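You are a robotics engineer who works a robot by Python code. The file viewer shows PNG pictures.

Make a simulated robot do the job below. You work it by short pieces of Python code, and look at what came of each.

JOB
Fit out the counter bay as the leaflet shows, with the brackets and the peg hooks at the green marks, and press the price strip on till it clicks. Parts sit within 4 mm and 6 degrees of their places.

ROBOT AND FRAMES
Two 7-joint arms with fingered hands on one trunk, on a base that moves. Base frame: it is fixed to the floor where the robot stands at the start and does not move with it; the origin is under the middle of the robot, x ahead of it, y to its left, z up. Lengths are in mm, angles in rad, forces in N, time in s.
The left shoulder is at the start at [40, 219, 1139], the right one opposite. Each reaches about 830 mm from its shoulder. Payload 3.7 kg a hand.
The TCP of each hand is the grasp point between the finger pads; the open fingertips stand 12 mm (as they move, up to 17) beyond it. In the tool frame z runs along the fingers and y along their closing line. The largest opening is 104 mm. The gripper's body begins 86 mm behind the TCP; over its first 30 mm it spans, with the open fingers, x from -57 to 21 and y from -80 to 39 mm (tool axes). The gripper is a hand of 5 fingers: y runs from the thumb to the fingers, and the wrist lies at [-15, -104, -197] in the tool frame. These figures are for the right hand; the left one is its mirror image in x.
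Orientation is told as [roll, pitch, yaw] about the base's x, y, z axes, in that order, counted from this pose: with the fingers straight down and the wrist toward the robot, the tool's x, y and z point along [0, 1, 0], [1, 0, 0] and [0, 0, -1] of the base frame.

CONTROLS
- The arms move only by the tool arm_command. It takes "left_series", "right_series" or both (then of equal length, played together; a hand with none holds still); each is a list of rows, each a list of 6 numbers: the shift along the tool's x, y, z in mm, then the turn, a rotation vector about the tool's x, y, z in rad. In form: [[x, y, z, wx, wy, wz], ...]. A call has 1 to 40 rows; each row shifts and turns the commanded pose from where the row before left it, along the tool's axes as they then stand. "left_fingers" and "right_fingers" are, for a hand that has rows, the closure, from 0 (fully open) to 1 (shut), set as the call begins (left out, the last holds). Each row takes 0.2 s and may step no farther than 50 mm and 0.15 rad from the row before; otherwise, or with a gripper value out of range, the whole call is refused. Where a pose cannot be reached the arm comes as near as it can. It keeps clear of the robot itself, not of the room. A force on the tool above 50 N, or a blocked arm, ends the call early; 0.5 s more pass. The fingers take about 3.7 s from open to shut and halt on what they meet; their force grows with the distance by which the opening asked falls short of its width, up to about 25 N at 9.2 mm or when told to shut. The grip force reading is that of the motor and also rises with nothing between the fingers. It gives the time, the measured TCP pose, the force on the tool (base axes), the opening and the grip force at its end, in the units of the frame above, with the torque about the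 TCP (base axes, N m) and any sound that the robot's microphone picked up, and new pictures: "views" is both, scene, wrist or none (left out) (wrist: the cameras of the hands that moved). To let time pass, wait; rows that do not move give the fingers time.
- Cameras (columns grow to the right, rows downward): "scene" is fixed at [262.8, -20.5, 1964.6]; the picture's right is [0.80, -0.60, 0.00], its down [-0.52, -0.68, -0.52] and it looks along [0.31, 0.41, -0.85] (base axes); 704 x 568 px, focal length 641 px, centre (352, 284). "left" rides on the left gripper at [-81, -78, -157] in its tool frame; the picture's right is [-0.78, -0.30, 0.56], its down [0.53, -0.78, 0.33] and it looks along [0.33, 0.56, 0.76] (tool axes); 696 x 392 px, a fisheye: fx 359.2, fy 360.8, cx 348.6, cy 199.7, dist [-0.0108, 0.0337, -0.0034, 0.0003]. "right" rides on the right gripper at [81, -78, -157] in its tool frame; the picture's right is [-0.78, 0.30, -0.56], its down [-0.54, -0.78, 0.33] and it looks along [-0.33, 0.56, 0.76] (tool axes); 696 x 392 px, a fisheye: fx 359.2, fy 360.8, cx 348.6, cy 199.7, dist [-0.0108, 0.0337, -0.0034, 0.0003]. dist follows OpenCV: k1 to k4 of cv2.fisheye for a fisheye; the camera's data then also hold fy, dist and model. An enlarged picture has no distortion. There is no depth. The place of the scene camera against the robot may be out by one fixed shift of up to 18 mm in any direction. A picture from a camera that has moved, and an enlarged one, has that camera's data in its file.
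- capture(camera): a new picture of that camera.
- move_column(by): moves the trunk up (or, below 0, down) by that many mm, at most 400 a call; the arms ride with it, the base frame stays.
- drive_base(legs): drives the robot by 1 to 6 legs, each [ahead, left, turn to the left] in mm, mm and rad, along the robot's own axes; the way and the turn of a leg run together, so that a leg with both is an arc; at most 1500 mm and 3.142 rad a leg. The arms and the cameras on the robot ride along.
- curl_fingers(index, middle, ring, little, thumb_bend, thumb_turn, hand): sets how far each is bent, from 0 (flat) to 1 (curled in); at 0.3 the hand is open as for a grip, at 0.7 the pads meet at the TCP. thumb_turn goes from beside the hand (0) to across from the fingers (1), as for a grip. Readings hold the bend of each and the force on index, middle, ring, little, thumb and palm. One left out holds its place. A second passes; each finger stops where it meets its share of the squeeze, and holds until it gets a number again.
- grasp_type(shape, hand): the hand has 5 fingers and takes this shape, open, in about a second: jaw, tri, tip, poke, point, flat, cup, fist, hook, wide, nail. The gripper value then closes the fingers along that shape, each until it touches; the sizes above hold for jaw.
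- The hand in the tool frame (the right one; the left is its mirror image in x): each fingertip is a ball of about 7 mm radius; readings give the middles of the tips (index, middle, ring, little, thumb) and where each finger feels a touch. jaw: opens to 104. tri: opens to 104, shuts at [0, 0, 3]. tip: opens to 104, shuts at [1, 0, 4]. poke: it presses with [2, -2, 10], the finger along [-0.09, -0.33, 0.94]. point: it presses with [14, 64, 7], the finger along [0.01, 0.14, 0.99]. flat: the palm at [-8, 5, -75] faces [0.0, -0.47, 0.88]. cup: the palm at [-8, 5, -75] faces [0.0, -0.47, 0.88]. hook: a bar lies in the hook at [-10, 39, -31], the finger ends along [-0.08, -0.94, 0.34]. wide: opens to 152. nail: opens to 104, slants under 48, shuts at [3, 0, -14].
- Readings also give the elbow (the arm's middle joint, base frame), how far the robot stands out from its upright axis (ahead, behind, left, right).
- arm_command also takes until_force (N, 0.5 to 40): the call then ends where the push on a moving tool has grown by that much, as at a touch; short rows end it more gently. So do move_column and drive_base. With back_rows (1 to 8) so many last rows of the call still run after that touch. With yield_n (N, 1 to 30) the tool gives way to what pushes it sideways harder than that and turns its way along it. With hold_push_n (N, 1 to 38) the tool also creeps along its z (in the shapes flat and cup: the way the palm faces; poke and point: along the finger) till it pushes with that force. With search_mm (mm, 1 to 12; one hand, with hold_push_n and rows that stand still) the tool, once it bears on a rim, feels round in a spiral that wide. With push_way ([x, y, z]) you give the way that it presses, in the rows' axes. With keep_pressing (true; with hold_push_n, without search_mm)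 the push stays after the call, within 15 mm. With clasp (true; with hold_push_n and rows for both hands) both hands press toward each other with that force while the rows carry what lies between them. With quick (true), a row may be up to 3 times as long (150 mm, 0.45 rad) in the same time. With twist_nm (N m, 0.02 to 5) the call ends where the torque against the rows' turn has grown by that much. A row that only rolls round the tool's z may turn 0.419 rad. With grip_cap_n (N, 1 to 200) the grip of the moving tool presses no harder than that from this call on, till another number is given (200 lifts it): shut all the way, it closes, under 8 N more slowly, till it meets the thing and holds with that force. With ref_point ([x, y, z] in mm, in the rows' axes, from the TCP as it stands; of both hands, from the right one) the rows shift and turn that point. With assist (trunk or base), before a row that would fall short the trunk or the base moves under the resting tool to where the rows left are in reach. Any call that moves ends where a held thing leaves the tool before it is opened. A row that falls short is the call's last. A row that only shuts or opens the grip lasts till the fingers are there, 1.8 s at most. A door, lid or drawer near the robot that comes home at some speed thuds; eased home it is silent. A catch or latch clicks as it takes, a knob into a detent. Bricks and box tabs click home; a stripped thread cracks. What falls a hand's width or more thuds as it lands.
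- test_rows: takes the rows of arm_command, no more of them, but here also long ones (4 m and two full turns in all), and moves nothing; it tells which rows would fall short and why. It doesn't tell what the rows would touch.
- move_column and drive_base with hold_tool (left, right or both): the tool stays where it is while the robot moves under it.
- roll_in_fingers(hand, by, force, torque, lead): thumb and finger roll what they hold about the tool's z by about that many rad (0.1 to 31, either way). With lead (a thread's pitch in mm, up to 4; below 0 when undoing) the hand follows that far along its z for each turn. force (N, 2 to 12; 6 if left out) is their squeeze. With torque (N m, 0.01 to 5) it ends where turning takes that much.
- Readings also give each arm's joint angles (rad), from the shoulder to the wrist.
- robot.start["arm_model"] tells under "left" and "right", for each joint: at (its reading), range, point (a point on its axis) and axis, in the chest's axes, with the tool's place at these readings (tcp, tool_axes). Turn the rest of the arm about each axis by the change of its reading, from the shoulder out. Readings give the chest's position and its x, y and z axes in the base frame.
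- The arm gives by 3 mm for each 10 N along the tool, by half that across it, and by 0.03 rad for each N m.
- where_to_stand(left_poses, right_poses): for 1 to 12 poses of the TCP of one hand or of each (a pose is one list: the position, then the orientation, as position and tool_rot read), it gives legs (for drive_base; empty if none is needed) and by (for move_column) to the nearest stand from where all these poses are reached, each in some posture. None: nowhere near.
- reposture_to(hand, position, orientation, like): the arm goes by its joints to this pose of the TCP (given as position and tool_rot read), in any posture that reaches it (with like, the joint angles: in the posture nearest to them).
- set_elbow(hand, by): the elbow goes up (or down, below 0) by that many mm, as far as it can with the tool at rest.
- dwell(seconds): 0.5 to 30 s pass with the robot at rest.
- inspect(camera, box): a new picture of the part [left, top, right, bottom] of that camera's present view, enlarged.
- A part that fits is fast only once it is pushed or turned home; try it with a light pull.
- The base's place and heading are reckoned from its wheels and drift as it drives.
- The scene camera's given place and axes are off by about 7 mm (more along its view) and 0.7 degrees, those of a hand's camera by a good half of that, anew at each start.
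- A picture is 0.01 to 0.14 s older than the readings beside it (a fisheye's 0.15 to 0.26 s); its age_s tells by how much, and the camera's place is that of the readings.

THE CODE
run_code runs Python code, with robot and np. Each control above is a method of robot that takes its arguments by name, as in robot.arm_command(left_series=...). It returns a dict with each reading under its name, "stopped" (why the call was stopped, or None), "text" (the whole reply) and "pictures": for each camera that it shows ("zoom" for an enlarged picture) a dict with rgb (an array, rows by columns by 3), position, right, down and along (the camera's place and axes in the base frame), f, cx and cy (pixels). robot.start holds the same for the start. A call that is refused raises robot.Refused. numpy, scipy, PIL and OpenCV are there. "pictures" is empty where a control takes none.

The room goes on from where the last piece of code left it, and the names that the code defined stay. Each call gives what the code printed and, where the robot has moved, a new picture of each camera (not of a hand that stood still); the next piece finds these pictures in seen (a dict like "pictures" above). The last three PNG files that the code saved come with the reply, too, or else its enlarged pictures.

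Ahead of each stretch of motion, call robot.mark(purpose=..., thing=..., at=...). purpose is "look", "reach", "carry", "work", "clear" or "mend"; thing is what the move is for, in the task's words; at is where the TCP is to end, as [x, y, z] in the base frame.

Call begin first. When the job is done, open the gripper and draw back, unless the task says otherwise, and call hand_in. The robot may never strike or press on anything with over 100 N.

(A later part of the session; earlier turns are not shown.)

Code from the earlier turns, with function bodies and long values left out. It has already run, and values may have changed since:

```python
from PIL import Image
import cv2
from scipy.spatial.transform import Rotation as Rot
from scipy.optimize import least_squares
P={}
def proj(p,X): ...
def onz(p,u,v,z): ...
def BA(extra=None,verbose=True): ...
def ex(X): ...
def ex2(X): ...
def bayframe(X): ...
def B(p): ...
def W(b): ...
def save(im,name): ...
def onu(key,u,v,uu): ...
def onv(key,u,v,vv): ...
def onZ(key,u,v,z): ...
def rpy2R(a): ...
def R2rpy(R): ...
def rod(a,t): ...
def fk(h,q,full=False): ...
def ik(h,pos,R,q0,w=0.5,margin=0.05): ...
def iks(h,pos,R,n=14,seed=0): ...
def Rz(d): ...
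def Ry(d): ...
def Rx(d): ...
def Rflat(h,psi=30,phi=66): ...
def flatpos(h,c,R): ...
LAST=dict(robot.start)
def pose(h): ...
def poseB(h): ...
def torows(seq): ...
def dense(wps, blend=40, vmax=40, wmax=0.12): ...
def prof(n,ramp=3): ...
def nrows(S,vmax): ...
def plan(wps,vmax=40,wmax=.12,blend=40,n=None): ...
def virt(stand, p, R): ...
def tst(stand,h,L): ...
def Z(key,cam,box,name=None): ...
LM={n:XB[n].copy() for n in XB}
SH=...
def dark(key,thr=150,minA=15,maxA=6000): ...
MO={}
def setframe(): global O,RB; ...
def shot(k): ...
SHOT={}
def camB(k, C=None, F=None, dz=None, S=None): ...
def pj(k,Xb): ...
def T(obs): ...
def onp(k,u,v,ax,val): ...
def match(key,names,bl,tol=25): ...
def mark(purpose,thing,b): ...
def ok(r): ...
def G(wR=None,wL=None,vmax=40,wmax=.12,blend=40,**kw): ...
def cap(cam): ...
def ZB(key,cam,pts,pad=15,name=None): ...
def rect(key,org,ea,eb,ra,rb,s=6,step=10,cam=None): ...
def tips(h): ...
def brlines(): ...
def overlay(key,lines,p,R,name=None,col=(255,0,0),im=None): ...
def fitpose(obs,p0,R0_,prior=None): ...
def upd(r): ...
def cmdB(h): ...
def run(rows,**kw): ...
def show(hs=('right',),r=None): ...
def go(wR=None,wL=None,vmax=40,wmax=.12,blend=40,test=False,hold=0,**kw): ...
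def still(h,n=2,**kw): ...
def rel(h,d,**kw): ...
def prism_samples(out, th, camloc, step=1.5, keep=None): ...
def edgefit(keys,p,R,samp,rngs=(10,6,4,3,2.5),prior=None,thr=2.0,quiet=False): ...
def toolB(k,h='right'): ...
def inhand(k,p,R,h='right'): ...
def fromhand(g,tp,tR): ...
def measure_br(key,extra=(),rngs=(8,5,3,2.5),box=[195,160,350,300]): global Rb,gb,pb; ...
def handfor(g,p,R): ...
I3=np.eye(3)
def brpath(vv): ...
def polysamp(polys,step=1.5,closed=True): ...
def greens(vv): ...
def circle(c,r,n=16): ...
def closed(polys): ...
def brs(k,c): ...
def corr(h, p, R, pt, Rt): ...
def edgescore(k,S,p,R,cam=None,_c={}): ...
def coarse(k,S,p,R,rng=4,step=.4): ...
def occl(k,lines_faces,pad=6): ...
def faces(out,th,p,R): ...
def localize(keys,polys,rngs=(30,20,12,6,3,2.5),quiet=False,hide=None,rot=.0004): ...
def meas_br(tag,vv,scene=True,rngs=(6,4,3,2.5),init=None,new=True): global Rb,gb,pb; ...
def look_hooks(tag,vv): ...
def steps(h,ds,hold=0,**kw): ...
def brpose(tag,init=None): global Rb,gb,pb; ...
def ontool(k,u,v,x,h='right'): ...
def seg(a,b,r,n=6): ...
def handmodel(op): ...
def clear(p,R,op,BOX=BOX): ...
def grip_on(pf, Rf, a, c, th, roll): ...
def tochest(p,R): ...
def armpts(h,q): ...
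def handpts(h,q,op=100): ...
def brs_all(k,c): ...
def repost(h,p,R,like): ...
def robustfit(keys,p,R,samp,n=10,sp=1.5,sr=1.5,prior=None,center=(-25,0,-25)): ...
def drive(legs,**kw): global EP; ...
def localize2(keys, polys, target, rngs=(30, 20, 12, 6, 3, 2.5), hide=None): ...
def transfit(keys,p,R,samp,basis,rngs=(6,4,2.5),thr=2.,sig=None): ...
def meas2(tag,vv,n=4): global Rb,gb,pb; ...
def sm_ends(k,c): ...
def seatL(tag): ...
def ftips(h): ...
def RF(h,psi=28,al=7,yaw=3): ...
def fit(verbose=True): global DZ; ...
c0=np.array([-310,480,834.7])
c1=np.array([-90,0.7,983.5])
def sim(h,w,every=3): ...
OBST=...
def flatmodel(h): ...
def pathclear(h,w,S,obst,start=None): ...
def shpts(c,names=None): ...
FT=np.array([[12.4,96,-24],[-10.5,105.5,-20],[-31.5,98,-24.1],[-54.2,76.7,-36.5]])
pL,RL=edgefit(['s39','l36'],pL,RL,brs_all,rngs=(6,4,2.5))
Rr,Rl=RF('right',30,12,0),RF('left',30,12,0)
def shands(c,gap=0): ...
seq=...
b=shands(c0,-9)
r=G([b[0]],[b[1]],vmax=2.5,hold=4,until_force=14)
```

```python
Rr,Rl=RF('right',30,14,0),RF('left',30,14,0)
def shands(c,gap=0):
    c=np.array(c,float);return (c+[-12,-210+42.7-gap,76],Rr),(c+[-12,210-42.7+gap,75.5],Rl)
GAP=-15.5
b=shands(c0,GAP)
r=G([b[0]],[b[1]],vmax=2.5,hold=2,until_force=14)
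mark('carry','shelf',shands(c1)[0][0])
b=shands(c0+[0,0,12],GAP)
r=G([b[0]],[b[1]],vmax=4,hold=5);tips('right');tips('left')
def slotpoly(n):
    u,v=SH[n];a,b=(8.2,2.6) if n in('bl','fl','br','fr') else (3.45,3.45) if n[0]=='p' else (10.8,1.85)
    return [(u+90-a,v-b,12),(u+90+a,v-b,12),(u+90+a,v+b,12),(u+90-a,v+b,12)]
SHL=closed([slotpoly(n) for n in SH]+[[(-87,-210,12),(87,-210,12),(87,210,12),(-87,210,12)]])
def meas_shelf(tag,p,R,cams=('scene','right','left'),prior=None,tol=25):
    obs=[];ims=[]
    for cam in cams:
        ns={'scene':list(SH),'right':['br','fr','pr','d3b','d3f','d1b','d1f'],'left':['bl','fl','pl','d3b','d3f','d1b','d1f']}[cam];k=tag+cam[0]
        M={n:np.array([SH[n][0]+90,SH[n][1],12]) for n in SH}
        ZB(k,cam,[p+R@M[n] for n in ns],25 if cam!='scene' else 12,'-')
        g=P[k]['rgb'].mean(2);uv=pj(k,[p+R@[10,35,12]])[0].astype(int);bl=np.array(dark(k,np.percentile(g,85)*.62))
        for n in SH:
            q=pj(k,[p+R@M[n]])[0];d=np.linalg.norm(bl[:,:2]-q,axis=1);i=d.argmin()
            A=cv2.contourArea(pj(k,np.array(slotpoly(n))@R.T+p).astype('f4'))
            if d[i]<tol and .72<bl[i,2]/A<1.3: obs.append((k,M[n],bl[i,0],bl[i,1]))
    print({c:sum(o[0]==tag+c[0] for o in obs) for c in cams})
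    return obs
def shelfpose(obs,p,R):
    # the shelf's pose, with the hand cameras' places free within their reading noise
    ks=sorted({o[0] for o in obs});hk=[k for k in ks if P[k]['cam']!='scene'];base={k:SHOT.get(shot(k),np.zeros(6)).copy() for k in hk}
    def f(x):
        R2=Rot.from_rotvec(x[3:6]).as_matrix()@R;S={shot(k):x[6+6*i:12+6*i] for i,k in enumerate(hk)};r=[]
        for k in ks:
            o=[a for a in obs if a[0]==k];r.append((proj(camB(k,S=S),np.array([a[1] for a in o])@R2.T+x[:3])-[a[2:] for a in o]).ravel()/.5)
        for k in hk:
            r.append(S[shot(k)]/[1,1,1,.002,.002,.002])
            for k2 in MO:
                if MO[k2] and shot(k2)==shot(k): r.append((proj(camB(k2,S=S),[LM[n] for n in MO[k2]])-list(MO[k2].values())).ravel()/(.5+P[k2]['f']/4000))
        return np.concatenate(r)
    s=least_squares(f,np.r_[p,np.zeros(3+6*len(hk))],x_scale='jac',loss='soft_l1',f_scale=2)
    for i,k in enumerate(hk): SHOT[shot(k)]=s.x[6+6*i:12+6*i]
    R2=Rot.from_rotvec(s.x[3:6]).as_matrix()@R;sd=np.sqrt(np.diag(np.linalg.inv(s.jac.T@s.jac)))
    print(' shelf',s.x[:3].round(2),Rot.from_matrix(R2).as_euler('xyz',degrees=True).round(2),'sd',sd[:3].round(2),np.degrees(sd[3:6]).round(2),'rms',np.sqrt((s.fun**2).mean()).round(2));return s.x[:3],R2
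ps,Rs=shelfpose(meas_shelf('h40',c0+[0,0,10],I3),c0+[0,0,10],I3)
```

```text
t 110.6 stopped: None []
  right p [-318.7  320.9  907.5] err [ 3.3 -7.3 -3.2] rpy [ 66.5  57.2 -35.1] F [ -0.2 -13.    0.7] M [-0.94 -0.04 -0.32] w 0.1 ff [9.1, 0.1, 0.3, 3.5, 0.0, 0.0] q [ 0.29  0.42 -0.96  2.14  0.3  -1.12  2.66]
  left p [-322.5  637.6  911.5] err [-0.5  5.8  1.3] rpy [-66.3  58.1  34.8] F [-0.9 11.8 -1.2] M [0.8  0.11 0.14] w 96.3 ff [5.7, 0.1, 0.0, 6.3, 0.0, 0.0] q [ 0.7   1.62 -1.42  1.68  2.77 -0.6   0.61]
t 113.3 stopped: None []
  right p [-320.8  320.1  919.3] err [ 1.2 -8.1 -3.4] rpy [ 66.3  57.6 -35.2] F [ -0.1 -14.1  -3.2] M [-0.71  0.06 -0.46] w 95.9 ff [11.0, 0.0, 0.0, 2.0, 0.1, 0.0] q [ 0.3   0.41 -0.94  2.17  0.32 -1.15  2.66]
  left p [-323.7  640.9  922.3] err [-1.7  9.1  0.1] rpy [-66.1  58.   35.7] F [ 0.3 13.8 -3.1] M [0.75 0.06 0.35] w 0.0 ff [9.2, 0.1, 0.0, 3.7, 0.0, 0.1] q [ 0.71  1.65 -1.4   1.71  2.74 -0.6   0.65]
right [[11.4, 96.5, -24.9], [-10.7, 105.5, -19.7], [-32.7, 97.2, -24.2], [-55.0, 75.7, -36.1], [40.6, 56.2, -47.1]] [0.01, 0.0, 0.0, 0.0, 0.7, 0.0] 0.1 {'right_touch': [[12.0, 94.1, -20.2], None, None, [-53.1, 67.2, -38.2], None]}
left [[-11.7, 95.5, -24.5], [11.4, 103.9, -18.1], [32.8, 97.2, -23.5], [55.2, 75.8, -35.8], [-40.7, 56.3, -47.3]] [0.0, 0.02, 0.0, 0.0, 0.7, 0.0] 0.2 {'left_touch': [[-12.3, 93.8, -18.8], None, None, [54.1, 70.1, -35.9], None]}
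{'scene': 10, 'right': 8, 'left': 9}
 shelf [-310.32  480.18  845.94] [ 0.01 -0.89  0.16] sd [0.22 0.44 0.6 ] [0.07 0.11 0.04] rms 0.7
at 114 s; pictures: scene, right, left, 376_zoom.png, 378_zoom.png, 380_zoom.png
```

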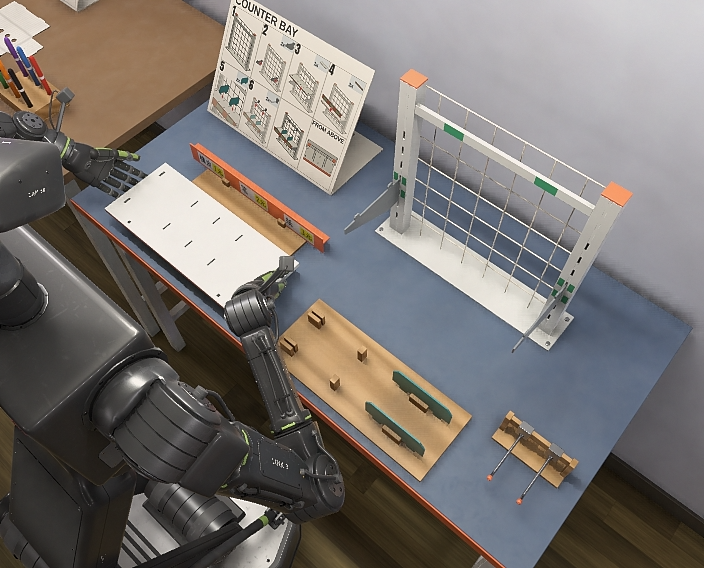

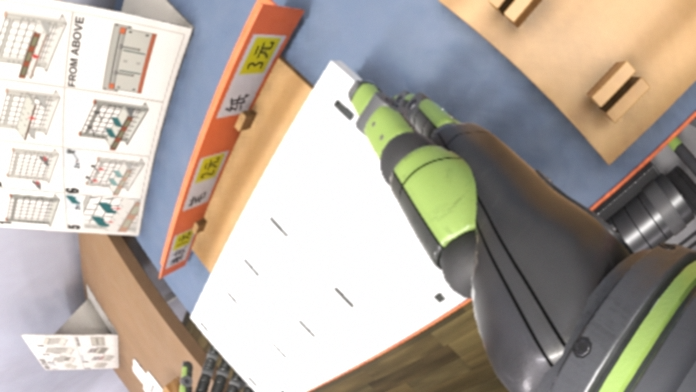

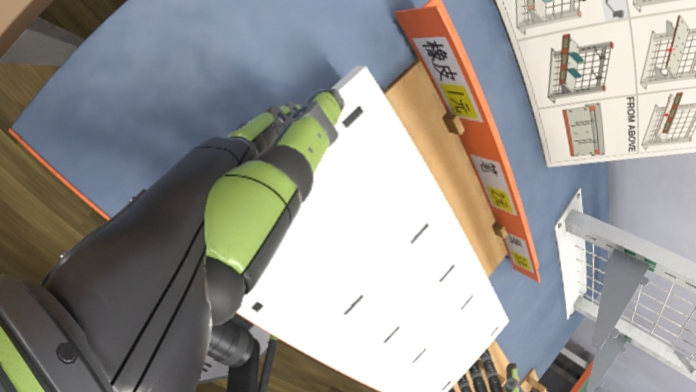

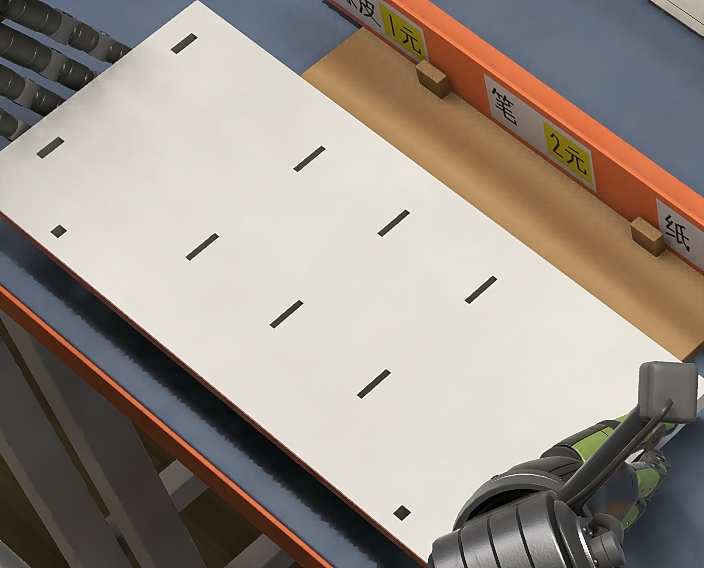

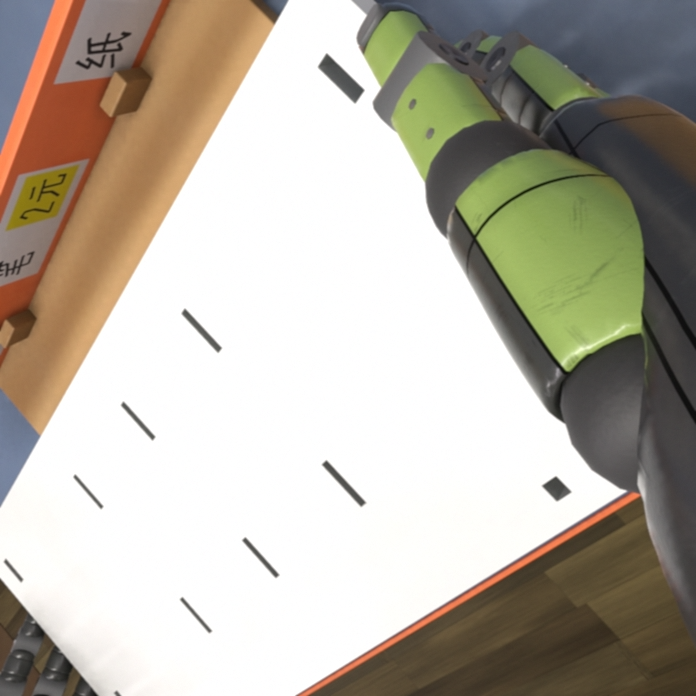

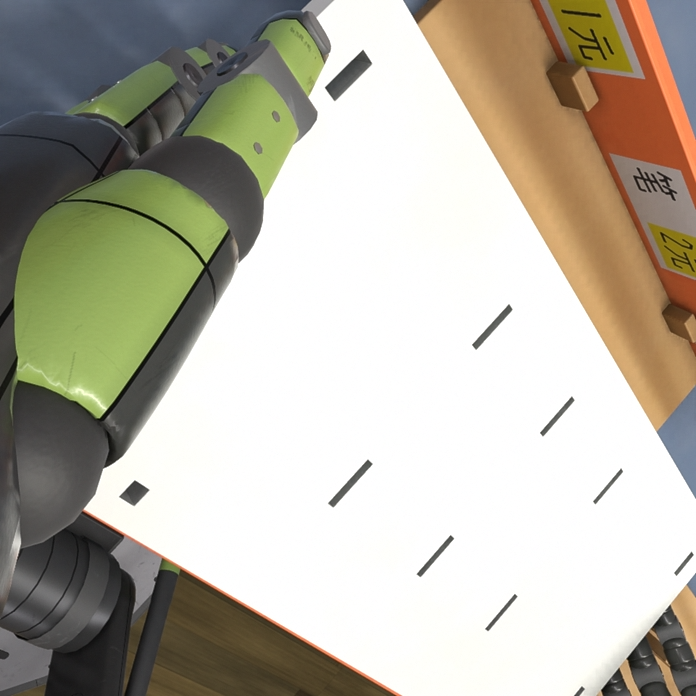

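```python
for k in ['r38','l38']: pass
Rr,Rl=RF('right',30,14,-1.2),RF('left',30,14,-0.9)
b=shands(c0+[0,0,30],GAP)
r=G([b[0]],[b[1]],vmax=8,hold=1)
ff=LAST['right_finger forces'],LAST['left_finger forces']
if min(ff[0][0],ff[1][0])>2.5 and min(sum(ff[0][1:4]),sum(ff[1][1:4]))>2.5:
    seq=[shands(x,GAP) for x in [[-308,470,950],[-305,320,1040],[-190,10,1042],[-100,0.7,1035],[-94,0.7,1004]]]
    print(pathclear('right',[s[0] for s in seq],flatmodel('right'),{k:OBST[k] for k in ['brL','brR','upR','upL']}),pathclear('left',[s[1] for s in seq],flatmodel('left'),{k:OBST[k] for k in ['brL','brR','upR','upL']}))
    r=G([s[0] for s in seq],[s[1] for s in seq],vmax=24,blend=50,hold=4);tips('right');tips('left')
```

```text
t 115.1 stopped: None []
  right p [-319.1  320.1  938.1] err [ 2.9 -8.1 -2.6] rpy [ 66.3  58.2 -36.2] F [  0.3 -14.4  -2.9] M [-0.82  0.12 -0.36] w 95.9 ff [10.1, 0.1, 0.0, 3.5, 0.1, 0.0] q [ 0.28  0.37 -0.88  2.21  0.33 -1.24  2.63]
  left p [-323.8  641.5  941.4] err [-1.8  9.7  1.2] rpy [-66.6  57.7  35.9] F [-1.  14.4 -4.2] M [ 0.89 -0.04  0.3 ] w 95.7 ff [7.6, 0.0, 4.8, 2.2, 0.0, 0.1] q [ 0.72  1.7  -1.38  1.75  2.73 -0.6   0.7 ]
{'brR': -3, 'upR': 44} {'brL': -3, 'upL': 44}
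t 123.0 stopped: None []
  right p [-106.5 -164.4 1076.5] err [ -0.5 -13.3  -3.5] rpy [ 67.3  58.1 -35.5] F [  0.5 -13.5  -3.2] M [-0.81 -0.11 -0.4 ] w 0.0 ff [10.9, 0.0, 0.0, 3.5, 0.0, 0.0] q [ 0.88  0.84 -0.14  1.01  1.44 -1.58  1.35]
  left p [-105.2  156.5 1076.6] err [ 0.8  4.  -2.9] rpy [-65.9  58.2  36.3] F [-0.3 13.4 -3.5] M [0.84 0.13 0.18] w 95.7 ff [7.0, 0.1, 0.1, 6.0, 0.1, 0.0] q [ 1.08  0.25 -0.94  1.54  0.92 -1.18  2.56]
right [[12.1, 97.3, -25.1], [-11.3, 106.3, -19.8], [-32.7, 97.2, -24.2], [-54.8, 76.0, -38.0], [40.6, 56.2, -47.1]] [0.0, 0.0, 0.0, 0.0, 0.7, 0.0] 0.0 {'right_touch': [[10.7, 95.5, -20.5], None, None, [-54.6, 67.9, -39.0], None]}
left [[-11.9, 95.4, -23.4], [11.6, 106.4, -21.0], [33.2, 97.9, -23.5], [54.7, 77.9, -36.6], [-40.7, 56.3, -47.3]] [0.01, 0.0, 0.0, 0.0, 0.7, 0.0] 0.0 {'left_touch': [[-11.4, 94.2, -19.4], None, None, [53.3, 69.9, -37.0], None]}
at 123 s; pictures: scene, right, left
```

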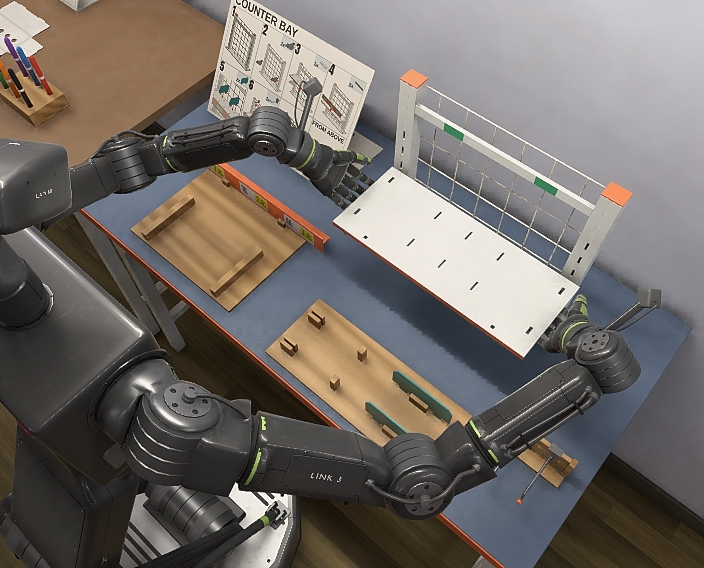

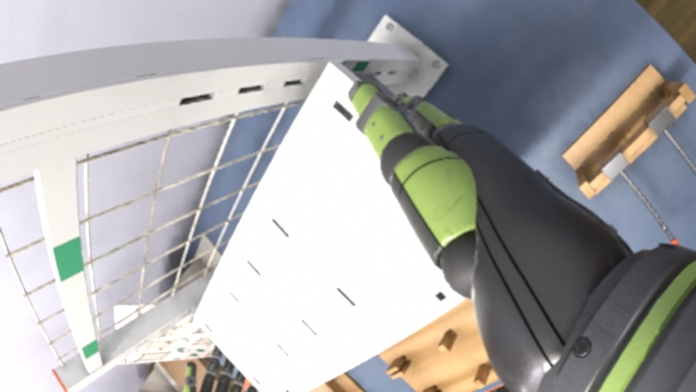

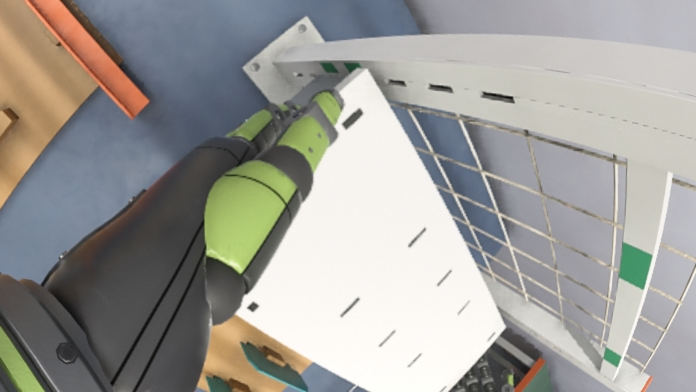

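```python
def auto_screws(tag,cam,names):
    k=tag+cam[0]+'sc';ZB(k,cam,[LM[n] for n in names],16,'-');MO[k]={};pts=[]
    for n in names:
        S=polysamp([circle([0,0,0],5.0)],step=.7);p=coarse(k,S,LM[n],I3,rng=5,step=.5);d=LM[n]-camB(k)['position'];d/=np.linalg.norm(d)
        p=transfit([k],p,I3,lambda k,c:S,np.linalg.svd(d[None])[2][1:],rngs=(4,2.5));MO[k][n]=tuple(pj(k,[p])[0]);pts.append(circle(p,5.))
    return overlay(k,closed(pts),np.zeros(3),I3)
a=auto_screws('h41','right',['scrR','scrRb']);b=auto_screws('h41','left',['scrL','scrLb'])
p0=np.array([-94,-3.5,1002.]);R0s=Ry(-.9)
ps,Rs=shelfpose(meas_shelf('h41',p0,R0s),p0,R0s)
print([SHOT[shot(k)].round(3) for k in ['h41r','h41l']])
save(np.hstack([a,b]),'a.png');overlay('h41s',SHL,ps,Rs,'b.png')
TABS={'bl':pL+RL@[-30,0,11],'fl':pL+RL@[-130,0,11],'br':np.array([-30.4,-189.4,995]),'fr':np.array([-130.4,-189.3,994])}
def tabgap(): print({n:(ps+Rs@[SH[n][0]+90,SH[n][1],0]-TABS[n]).round(2).tolist() for n in TABS})
tabgap()
```

```text
{'scene': 12, 'right': 9, 'left': 9}
 shelf [ -94.69   -3.13 1000.06] [-0.09 -0.6  -0.34] sd [0.21 0.12 0.34] [0.05 0.07 0.03] rms 1.33
[array([-2.381, -0.454, -0.409, -0.001,  0.006,  0.004]), array([ 0.552, -0.294, -0.481,  0.001, -0.   , -0.003])]
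{'bl': [-3.24, -4.32, 5.29], 'fl': [-3.24, -4.12, 5.49], 'br': [-5.44, -4.08, 5.99], 'fr': [-5.43, -3.58, 5.94]}
at 123 s; pictures: a.png, b.png
```

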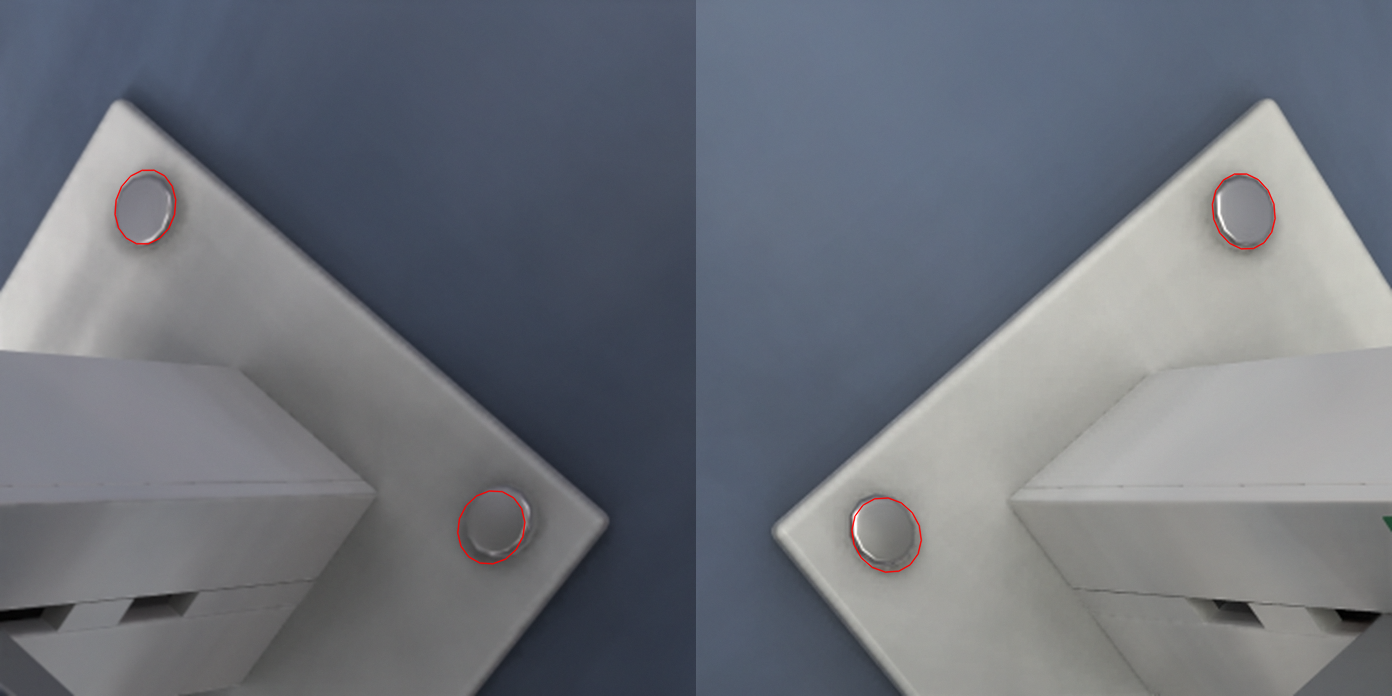

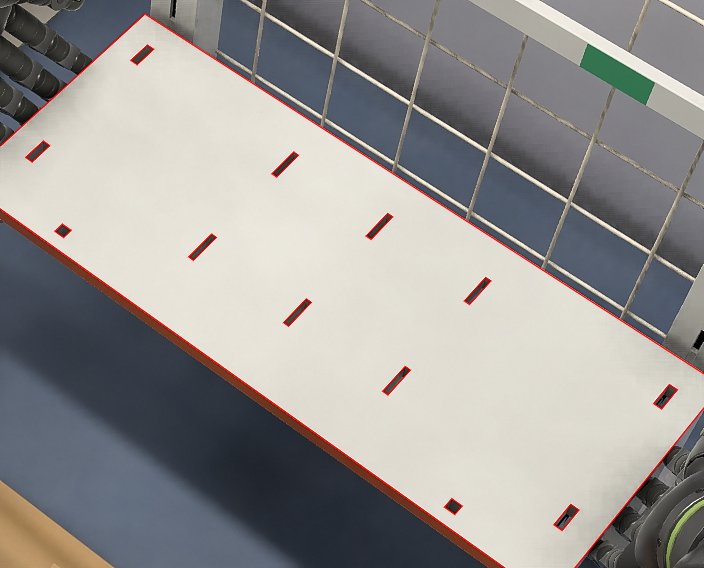

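```python
MO['h41rsc']={'scrRb':(146,206),'scrR':(499,521)};MO['h41lsc']={'scrLb':(547,210),'scrL':(186,529)}
obs=meas_shelf('h41',ps,Rs);ps,Rs=shelfpose(obs,ps,Rs);print([SHOT[shot(k)].round(3) for k in ['h41r','h41l']]);tabgap()
Rt=Ry(-.65)
def shelf_to(pts,**kw): return G([corr('right',ps,Rs,x,Rt) for x in pts],[corr('left',ps,Rs,x,Rt) for x in pts],**kw)
r=shelf_to([[-90.5,0.75,997.5]],vmax=3,hold=4)
p0=np.array([-90.5,.75,997.5]);ps,Rs=shelfpose(meas_shelf('h42',p0,Rt),p0,Rt);print([SHOT[shot(k)].round(3) for k in ['h42r','h42l']]);tabgap()
ZB('s42','scene',[[0,-190,1010],[-160,-190,1010]],12,'a.png');
```

```text
{'scene': 12, 'right': 9, 'left': 9}
 shelf [ -94.86   -3.22 1000.41] [-0.08 -0.67 -0.33] sd [0.19 0.11 0.3 ] [0.05 0.07 0.03] rms 0.81
[array([-2.152, -0.599, -0.241, -0.002,  0.005,  0.005]), array([ 0.534, -0.092, -0.388,  0.   ,  0.   , -0.003])]
{'bl': [-3.44, -4.4, 5.74], 'fl': [-3.44, -4.21, 5.83], 'br': [-5.58, -4.16, 6.37], 'fr': [-5.57, -3.68, 6.2]}
t 125.1 stopped: None []
  right p [ -99.1 -158.3 1073. ] err [  1.6 -11.   -3.9] rpy [ 67.4  58.2 -35.2] F [  0.5 -12.6  -3. ] M [-0.65 -0.01 -0.36] w 95.8 ff [9.7, 0.1, 0.0, 2.7, 0.0, 0.0] q [ 0.9   0.83 -0.15  0.99  1.43 -1.57  1.34]
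  left p [-101.8  160.6 1075.6] err [ 0.7  4.3 -1.2] rpy [-66.4  58.1  36.4] F [-0.6 12.7 -2.5] M [0.69 0.04 0.38] w 0.0 ff [8.3, 1.7, 2.1, 0.1, 0.0, 0.1] q [ 1.07  0.25 -0.94  1.54  0.92 -1.17  2.55]
{'scene': 12, 'right': 9, 'left': 9}
 shelf [-90.27   4.31 997.19] [-0.11 -1.08  0.02] sd [0.31 0.16 0.47] [0.07 0.1  0.05] rms 0.43
[array([-0.281, -0.149,  0.288,  0.002,  0.002, -0.   ]), array([-0.552, -0.208,  0.515,  0.001, -0.003,  0.004])]
{'bl': [-0.02, 3.5, 2.84], 'fl': [-0.01, 3.07, 2.21], 'br': [0.19, 3.73, 3.7], 'fr': [0.2, 3.6, 2.82]}
at 125 s; pictures: scene, right, left, a.png
```

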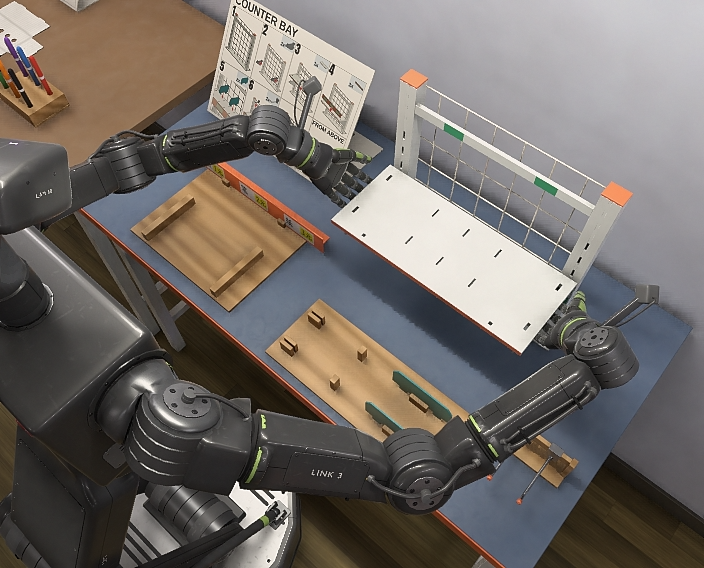

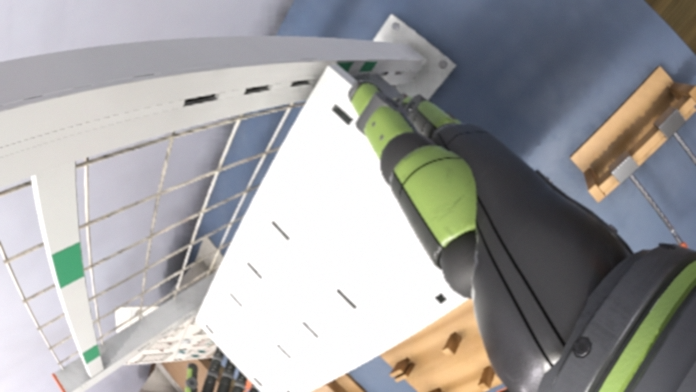

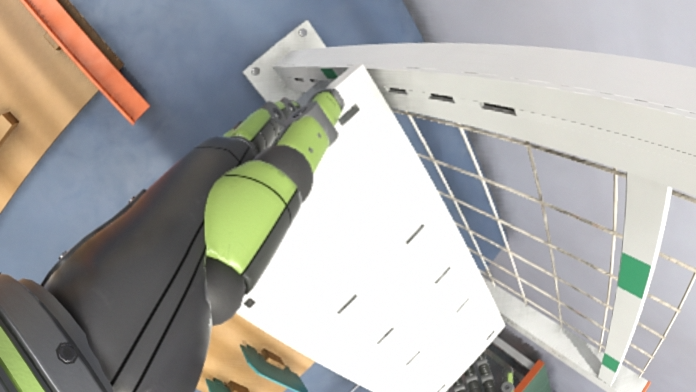

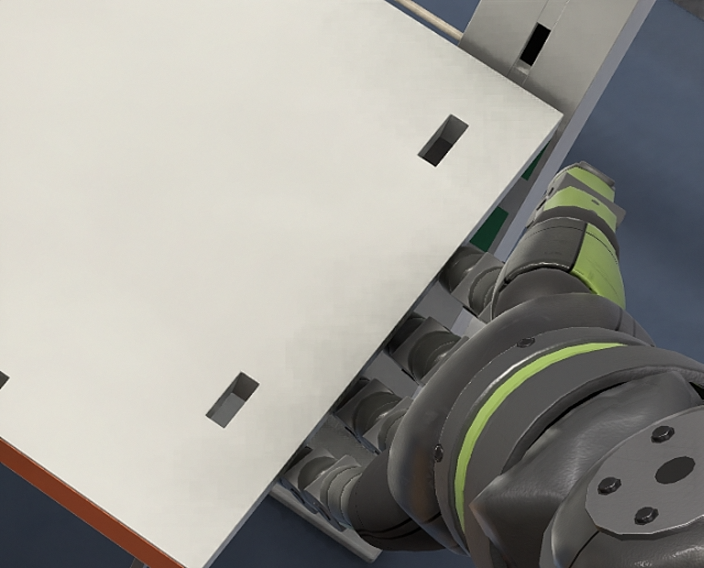

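```python
def both(d,**kw): return G(*[[(cmdB(h)[0]+d,cmdB(h)[1])] for h in ['right','left']],**kw)
r=both(np.array([0,-2.8,0.]),vmax=1.5,hold=4)
p0=ps+[0,-3,0];ps,Rs=shelfpose(meas_shelf('h43',p0,Rs),p0,Rs);tabgap()
ZB('s43','scene',[[0,-190,1010],[-160,-190,1010]],12,'a.png');
```

```text
t 126.6 stopped: None []
  right p [-100.3 -162.3 1073.7] err [  0.4 -12.2  -3.2] rpy [ 67.1  58.1 -35.6] F [  0.3 -13.2  -3.2] M [-0.85 -0.04 -0.31] w 0.1 ff [9.6, 0.1, 0.2, 4.7, 0.0, 0.0] q [ 0.9   0.83 -0.15  0.98  1.42 -1.58  1.33]
  left p [-102.6  158.3 1075.4] err [-0.1  4.8 -1.4] rpy [-65.9  58.   36.7] F [-0.5 13.3 -2.9] M [0.9  0.05 0.22] w 96.2 ff [6.6, 0.0, 4.7, 2.6, 0.0, 0.0] q [ 1.08  0.25 -0.94  1.53  0.92 -1.18  2.55]
{'scene': 12, 'right': 9, 'left': 9}
 shelf [-89.95  -1.98 998.06] [ 0.32  0.02 -0.  ] sd [0.31 0.16 0.47] [0.06 0.1  0.04] rms 0.37
{'bl': [0.37, -2.81, 4.0], 'fl': [0.36, -3.21, 5.29], 'br': [0.45, -2.58, 1.98], 'fr': [0.45, -2.68, 3.01]}
at 127 s; pictures: scene, right, left, a.png
```

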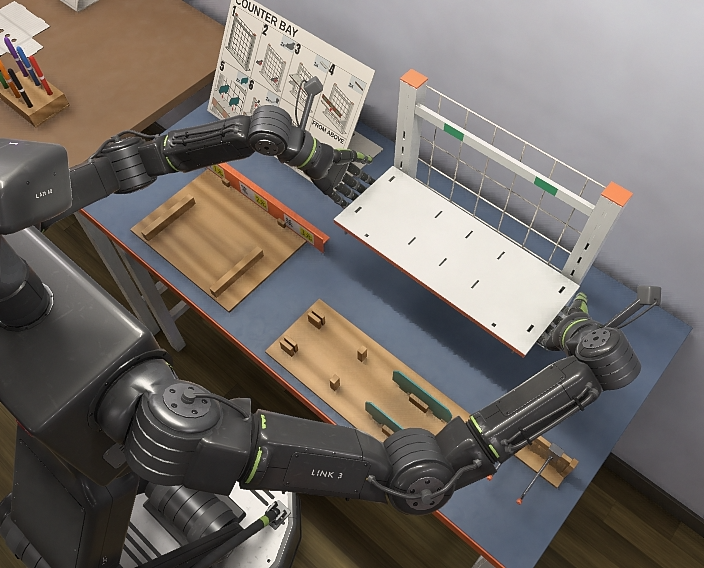

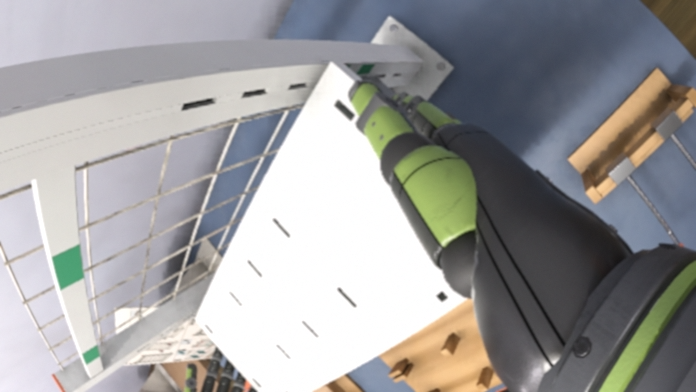

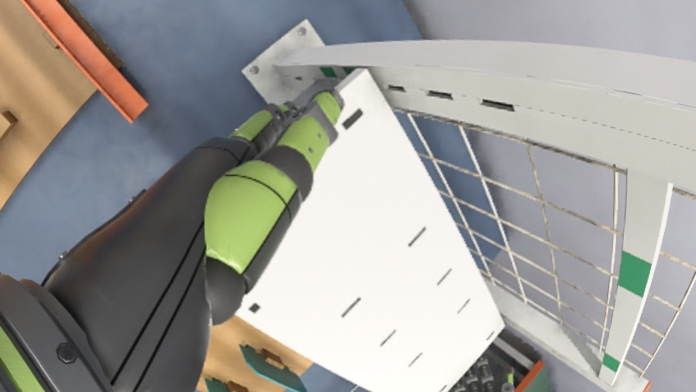

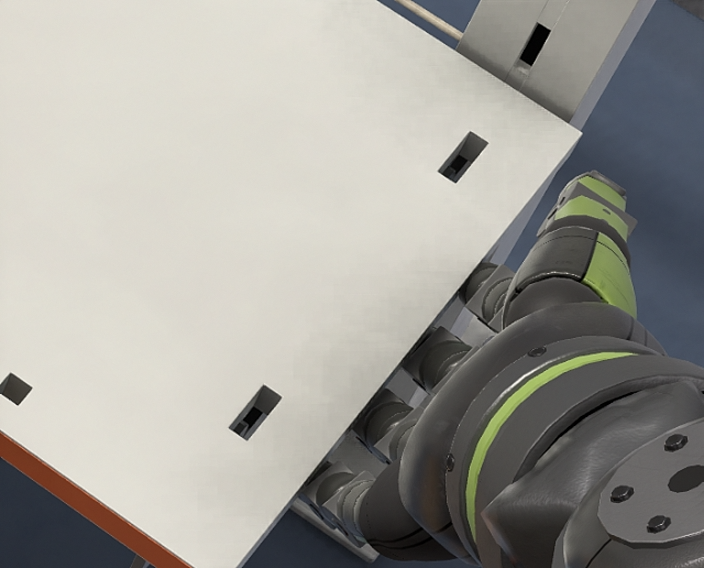

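```python
def quick_shelf(tag):
    obs=meas_shelf(tag,ps,Rs,cams=('scene',));d=np.mean([onp(k,u,v,2,(ps+Rs@m)[2])-(ps+Rs@m) for k,m,u,v in obs],0);return ps+d
for i in range(4):
    r=upd(robot.dwell(seconds=0.5));print(r['time_s'],quick_shelf('q').round(2),poseB('right')[0].round(1),poseB('left')[0].round(1),r['right_finger forces'][:4],r['left_finger forces'][:4])
save(P['qs']['rgb'],'a.png')
```

```text
{'scene': 12}
127.2 [-90.17  -1.78 998.06] [-100.4 -162.3 1073.7] [-102.7  158.2 1075.6] [10.6, 0.1, 0.0, 4.2] [6.5, 0.0, 4.5, 3.2]
{'scene': 12}
127.7 [-89.59  -1.88 998.06] [-100.3 -162.7 1073.8] [-103.   158.4 1075.3] [10.5, 0.0, 0.1, 4.0] [5.0, 0.1, 2.8, 6.7]
{'scene': 12}
128.2 [-89.9   -0.85 998.06] [-100.4 -161.8 1073.8] [ -99.9  158.1 1075.9] [8.4, 0.0, 0.0, 3.4] [7.1, 1.4, 0.0, 4.4]
{'scene': 12}
128.8 [-90.7    1.57 998.06] [ -98.8 -160.3 1072.5] [-100.9  158.5 1076.7] [7.4, 0.1, 0.0, 5.2] [8.0, 1.3, 0.8, 3.8]
at 129 s; pictures: scene, right, left, a.png
```

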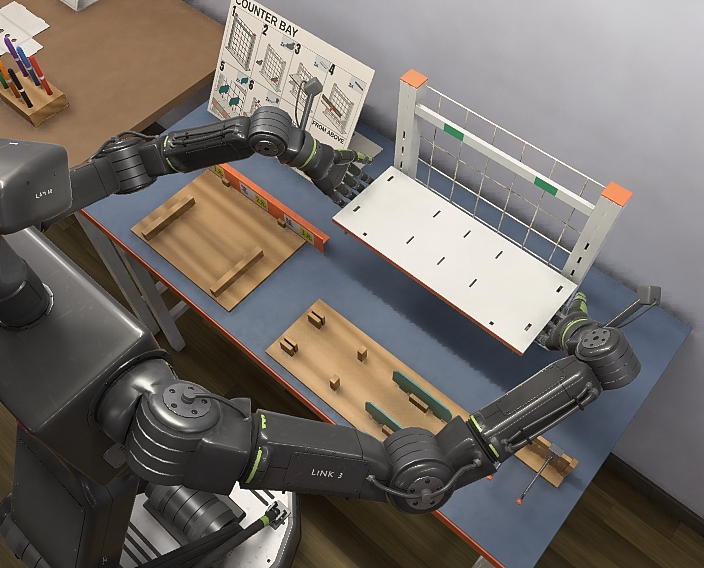

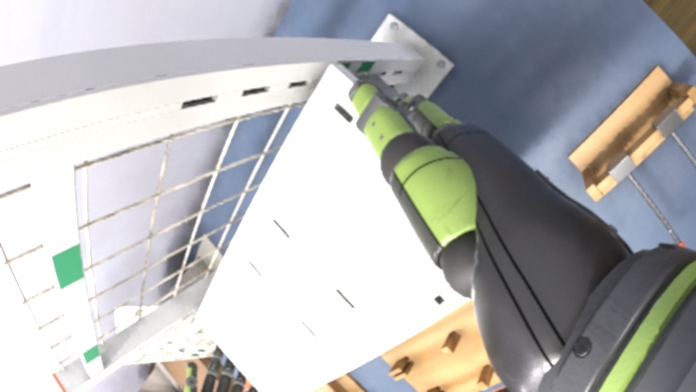

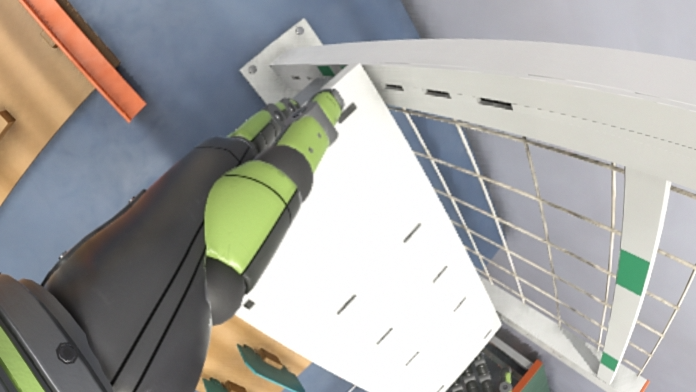

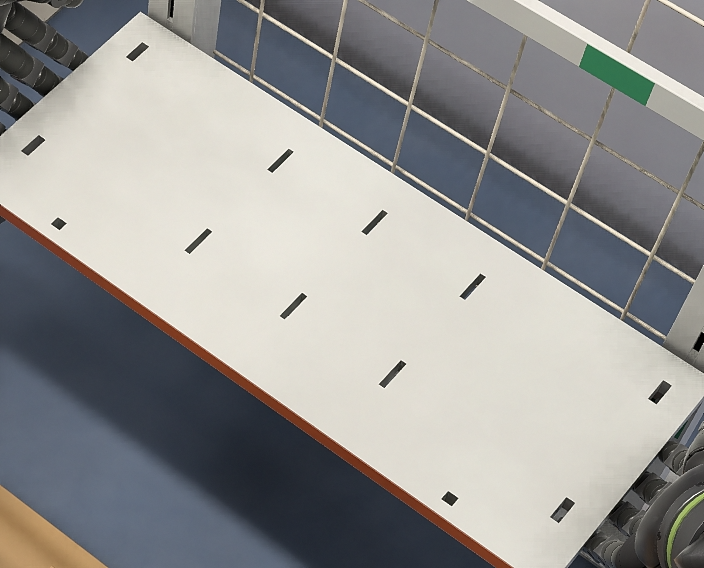

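```python
uv=pj('scene0',[ps+Rs@[SH[n][0]+90,SH[n][1],12] for n in ['d1b','d1f','d3b','d3f']]);SBOX=[int(x) for x in np.r_[uv.min(0)-14,uv.max(0)+14]]
def sway1():
    r=robot.inspect(camera='scene',box=SBOX);p=r['pictures']['zoom'];p['cam']='scene';p['ep']=0;P['sw']=p
    bl=np.array(dark('sw',130));D=[]
    for n in ['d1b','d1f','d2b','d2f','d3b','d3f']:
        m=ps+Rs@[SH[n][0]+90,SH[n][1],12];i=np.linalg.norm(bl[:,:2]-pj('sw',[m])[0],axis=1).argmin();D.append(onp('sw',bl[i,0],bl[i,1],2,m[2])-m)
    return r.get('time_s'),p['age_s'],(ps+np.mean(D,0))[:2].round(2)
for i in range(8): print(sway1())
for i in range(12):
    r=upd(robot.dwell(seconds=[.5,.6,.7][i%3]));print(r['time_s'],sway1(),poseB('right')[0].round(1),poseB('left')[0].round(1))
Image.fromarray(P['sw']['rgb'][:50,:50]).save('a.png')
```

```text
(None, 0.109, array([-90.5 ,   2.25]))
(None, 0.109, array([-90.5 ,   2.25]))
(None, 0.109, array([-90.5 ,   2.25]))
(None, 0.109, array([-90.5 ,   2.25]))
(None, 0.109, array([-90.5 ,   2.25]))
(None, 0.109, array([-90.5 ,   2.25]))
(None, 0.109, array([-90.49,   2.25]))
(None, 0.109, array([-90.5 ,   2.25]))
129.5 (None, 0.083, array([-89.65,   1.52])) [ -99.2 -160.6 1073.3] [-101.6  159.1 1075.9]
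130.1 (None, 0.11, array([-89.5 ,  -0.29])) [ -99.1 -160.7 1073.3] [-101.9  159.1 1075.9]
130.9 (None, 0.056, array([-89.81,  -2.49])) [ -98.8 -160.2 1073.1] [-101.3  158.5 1076.9]
131.4 (None, 0.097, array([-89.98,  -1.31])) [ -98.9 -160.5 1073. ] [-101.3  158.9 1076.7]
132.0 (None, 0.094, array([-89.96,  -0.85])) [ -98.9 -160.5 1073.2] [-101.2  158.7 1076.9]
132.7 (None, 0.058, array([-89.9 ,  -0.77])) [ -98.8 -160.5 1073.2] [-101.5  158.6 1076.5]
133.2 (None, 0.099, array([-89.85,  -1.02])) [ -98.7 -160.6 1073.2] [-101.5  158.6 1076.5]
133.8 (None, 0.096, array([-90.06,  -1.38])) [ -98.7 -160.5 1073.3] [-101.6  158.6 1076.4]
134.5 (None, 0.089, array([-89.6 ,  -1.34])) [ -98.9 -160.7 1073.1] [-101.6  158.6 1076.6]
135.1 (None, 0.063, array([-89.68,  -0.88])) [ -98.7 -160.5 1073.3] [-101.4  158.5 1076.7]
135.7 (None, 0.06, array([-90.03,  -0.96])) [ -98.6 -160.5 1073.4] [-101.6  158.5 1076.4]
136.4 (None, 0.09, array([-90.15,  -0.87])) [ -98.8 -160.5 1073.2] [-101.4  158.4 1076.7]
at 136 s; pictures: scene, right, left, a.png
```

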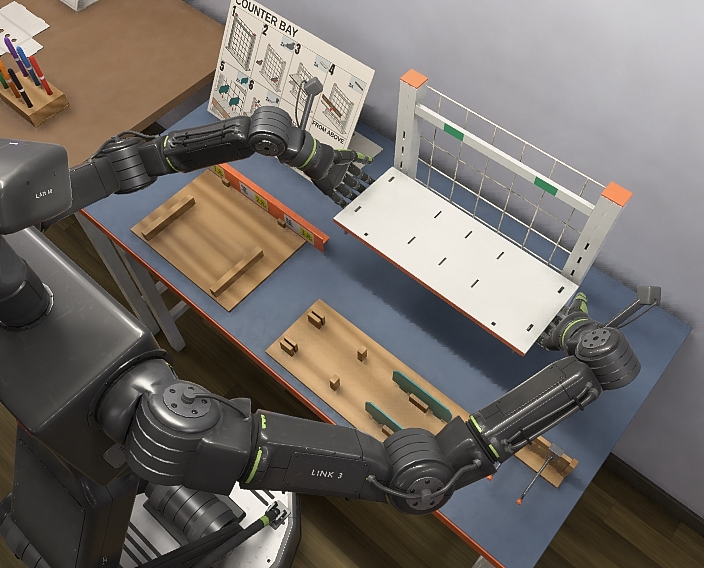

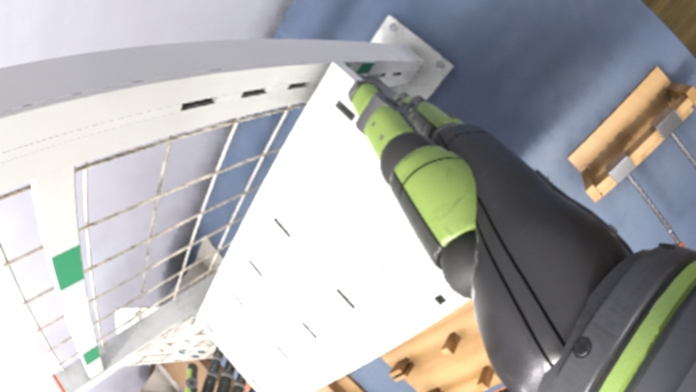

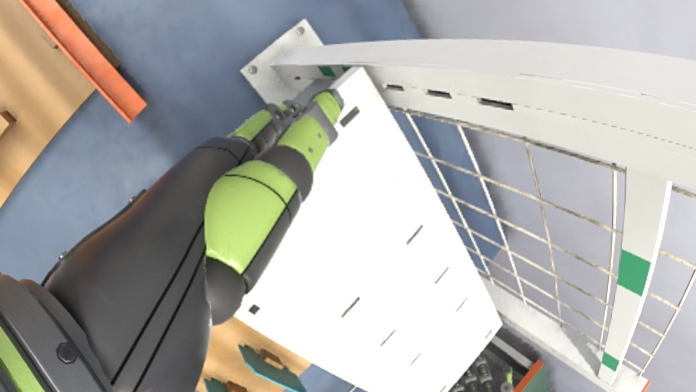

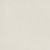

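```python
r=rel('left',[0,3.4,-.5],vmax=.7,hold=3)
for i in range(5):
    r=upd(robot.dwell(seconds=[.5,.6,.7][i%3]));print(r['time_s'],sway1(),r['right_finger forces'][:4],r['left_finger forces'][:4])
p0=np.array([-90,.7,997.5]);ps,Rs=shelfpose(meas_shelf('h44',p0,Rt),p0,Rt);tabgap();overlay('h44s',SHL,ps,Rs,'a.png');
```

```text
t 139.1 stopped: None []
  left p [-101.   160.6 1075.9] err [ 1.6  3.7 -0.4] rpy [-66.7  57.9  35.8] F [-0.4 11.9 -3. ] M [0.59 0.02 0.23] w 96.0 ff [6.3, 0.0, 0.1, 4.8, 0.0, 0.1] q [ 1.07  0.25 -0.94  1.54  0.92 -1.17  2.54]
139.6 (None, 0.114, array([-91.31,  -0.93])) [9.4, 0.3, 1.0, 0.7] [6.6, 0.0, 0.1, 5.1]
140.2 (None, 0.111, array([-90.12,   0.62])) [9.3, 0.1, 0.0, 1.7] [8.0, 0.1, 0.0, 3.9]
140.9 (None, 0.074, array([-90.22,   1.25])) [9.2, 0.1, 0.0, 1.7] [7.3, 0.2, 0.1, 4.0]
141.4 (None, 0.115, array([-90.7 ,   0.81])) [9.6, 0.0, 0.1, 1.7] [7.3, 0.1, 0.0, 4.3]
142.0 (None, 0.112, array([-90.3,   0.6])) [10.1, 0.0, 0.1, 1.3] [7.2, 0.0, 0.1, 4.6]
{'scene': 12, 'right': 9, 'left': 9}
 shelf [-90.26   0.73 997.84] [0.06 1.6  0.03] sd [0.31 0.16 0.47] [0.06 0.1  0.04] rms 0.37
{'bl': [-0.05, -0.07, 1.27], 'fl': [-0.02, -0.51, 5.32], 'br': [0.19, 0.16, 0.95], 'fr': [0.23, 0.02, 4.75]}
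at 142 s; pictures: scene, a.png
```

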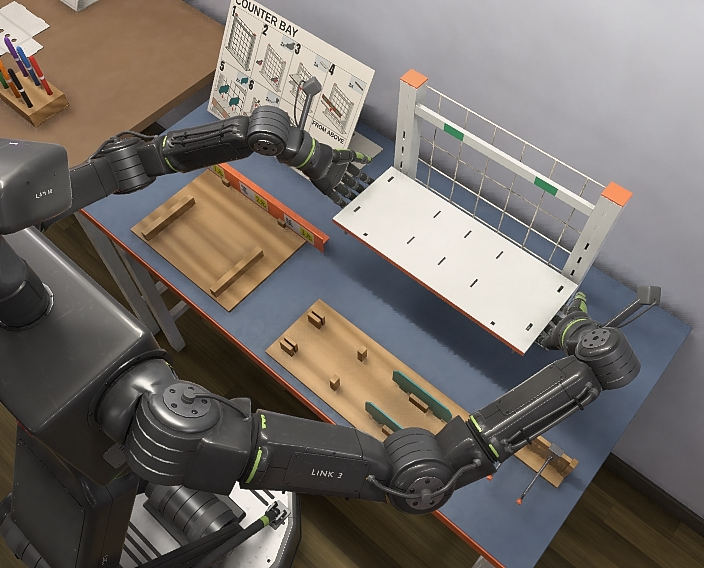

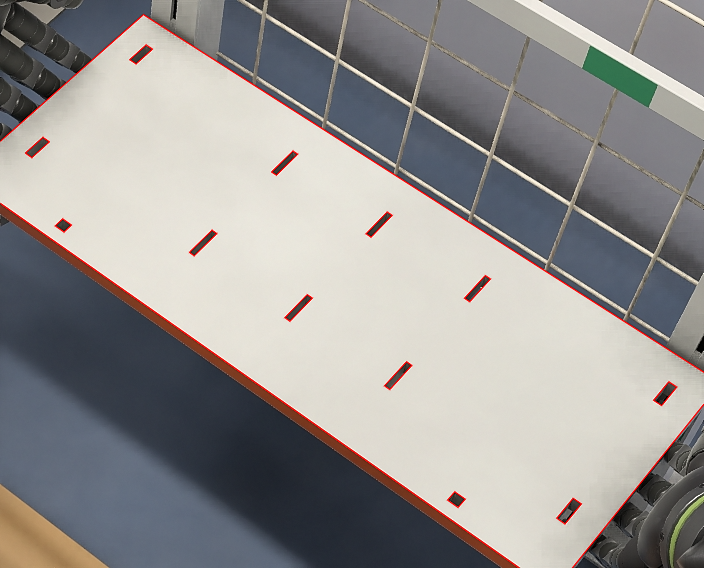

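```python
r=both(np.array([0,0,-13.]),vmax=3,hold=4,until_force=5)
if r['stopped']: upd(robot.dwell(seconds=.5))
p0=ps+[0,0,-12 if not r['stopped'] else -6];ps,Rs=shelfpose(meas_shelf('h45',p0,Rs,tol=35),p0,Rs);tabgap();ZB('s45','scene',[[0,-190,1000],[-160,-190,1000]],12,'a.png');
```

```text
t 144.7 stopped: None []
  right p [ -99.2 -161.  1061. ] err [  1.5 -10.9  -2.9] rpy [ 67.6  58.3 -35.1] F [  0.4 -10.8  -2.6] M [-0.7   0.02 -0.34] w 0.0 ff [9.2, 0.0, 0.1, 2.0, 0.0, 0.1] q [ 0.88  0.82 -0.15  0.96  1.43 -1.56  1.31]
  left p [-101.1  159.7 1063.9] err [1.4 2.8 0.6] rpy [-66.9  58.   35.6] F [-0.6 11.  -3. ] M [ 0.64 -0.07  0.21] w 96.1 ff [6.8, 0.0, 0.0, 5.2, 0.1, 0.0] q [ 1.05  0.25 -0.94  1.53  0.9  -1.14  2.53]
{'scene': 12, 'right': 9, 'left': 9}
 shelf [-89.55  -0.84 986.17] [0.39 0.32 0.07] sd [0.32 0.16 0.49] [0.07 0.1  0.04] rms 0.37
{'bl': [0.54, -1.6, -7.97], 'fl': [0.54, -2.12, -6.17], 'br': [1.08, -1.36, -10.46], 'fr': [1.08, -1.58, -8.91]}
at 145 s; pictures: scene, right, left, a.png
```

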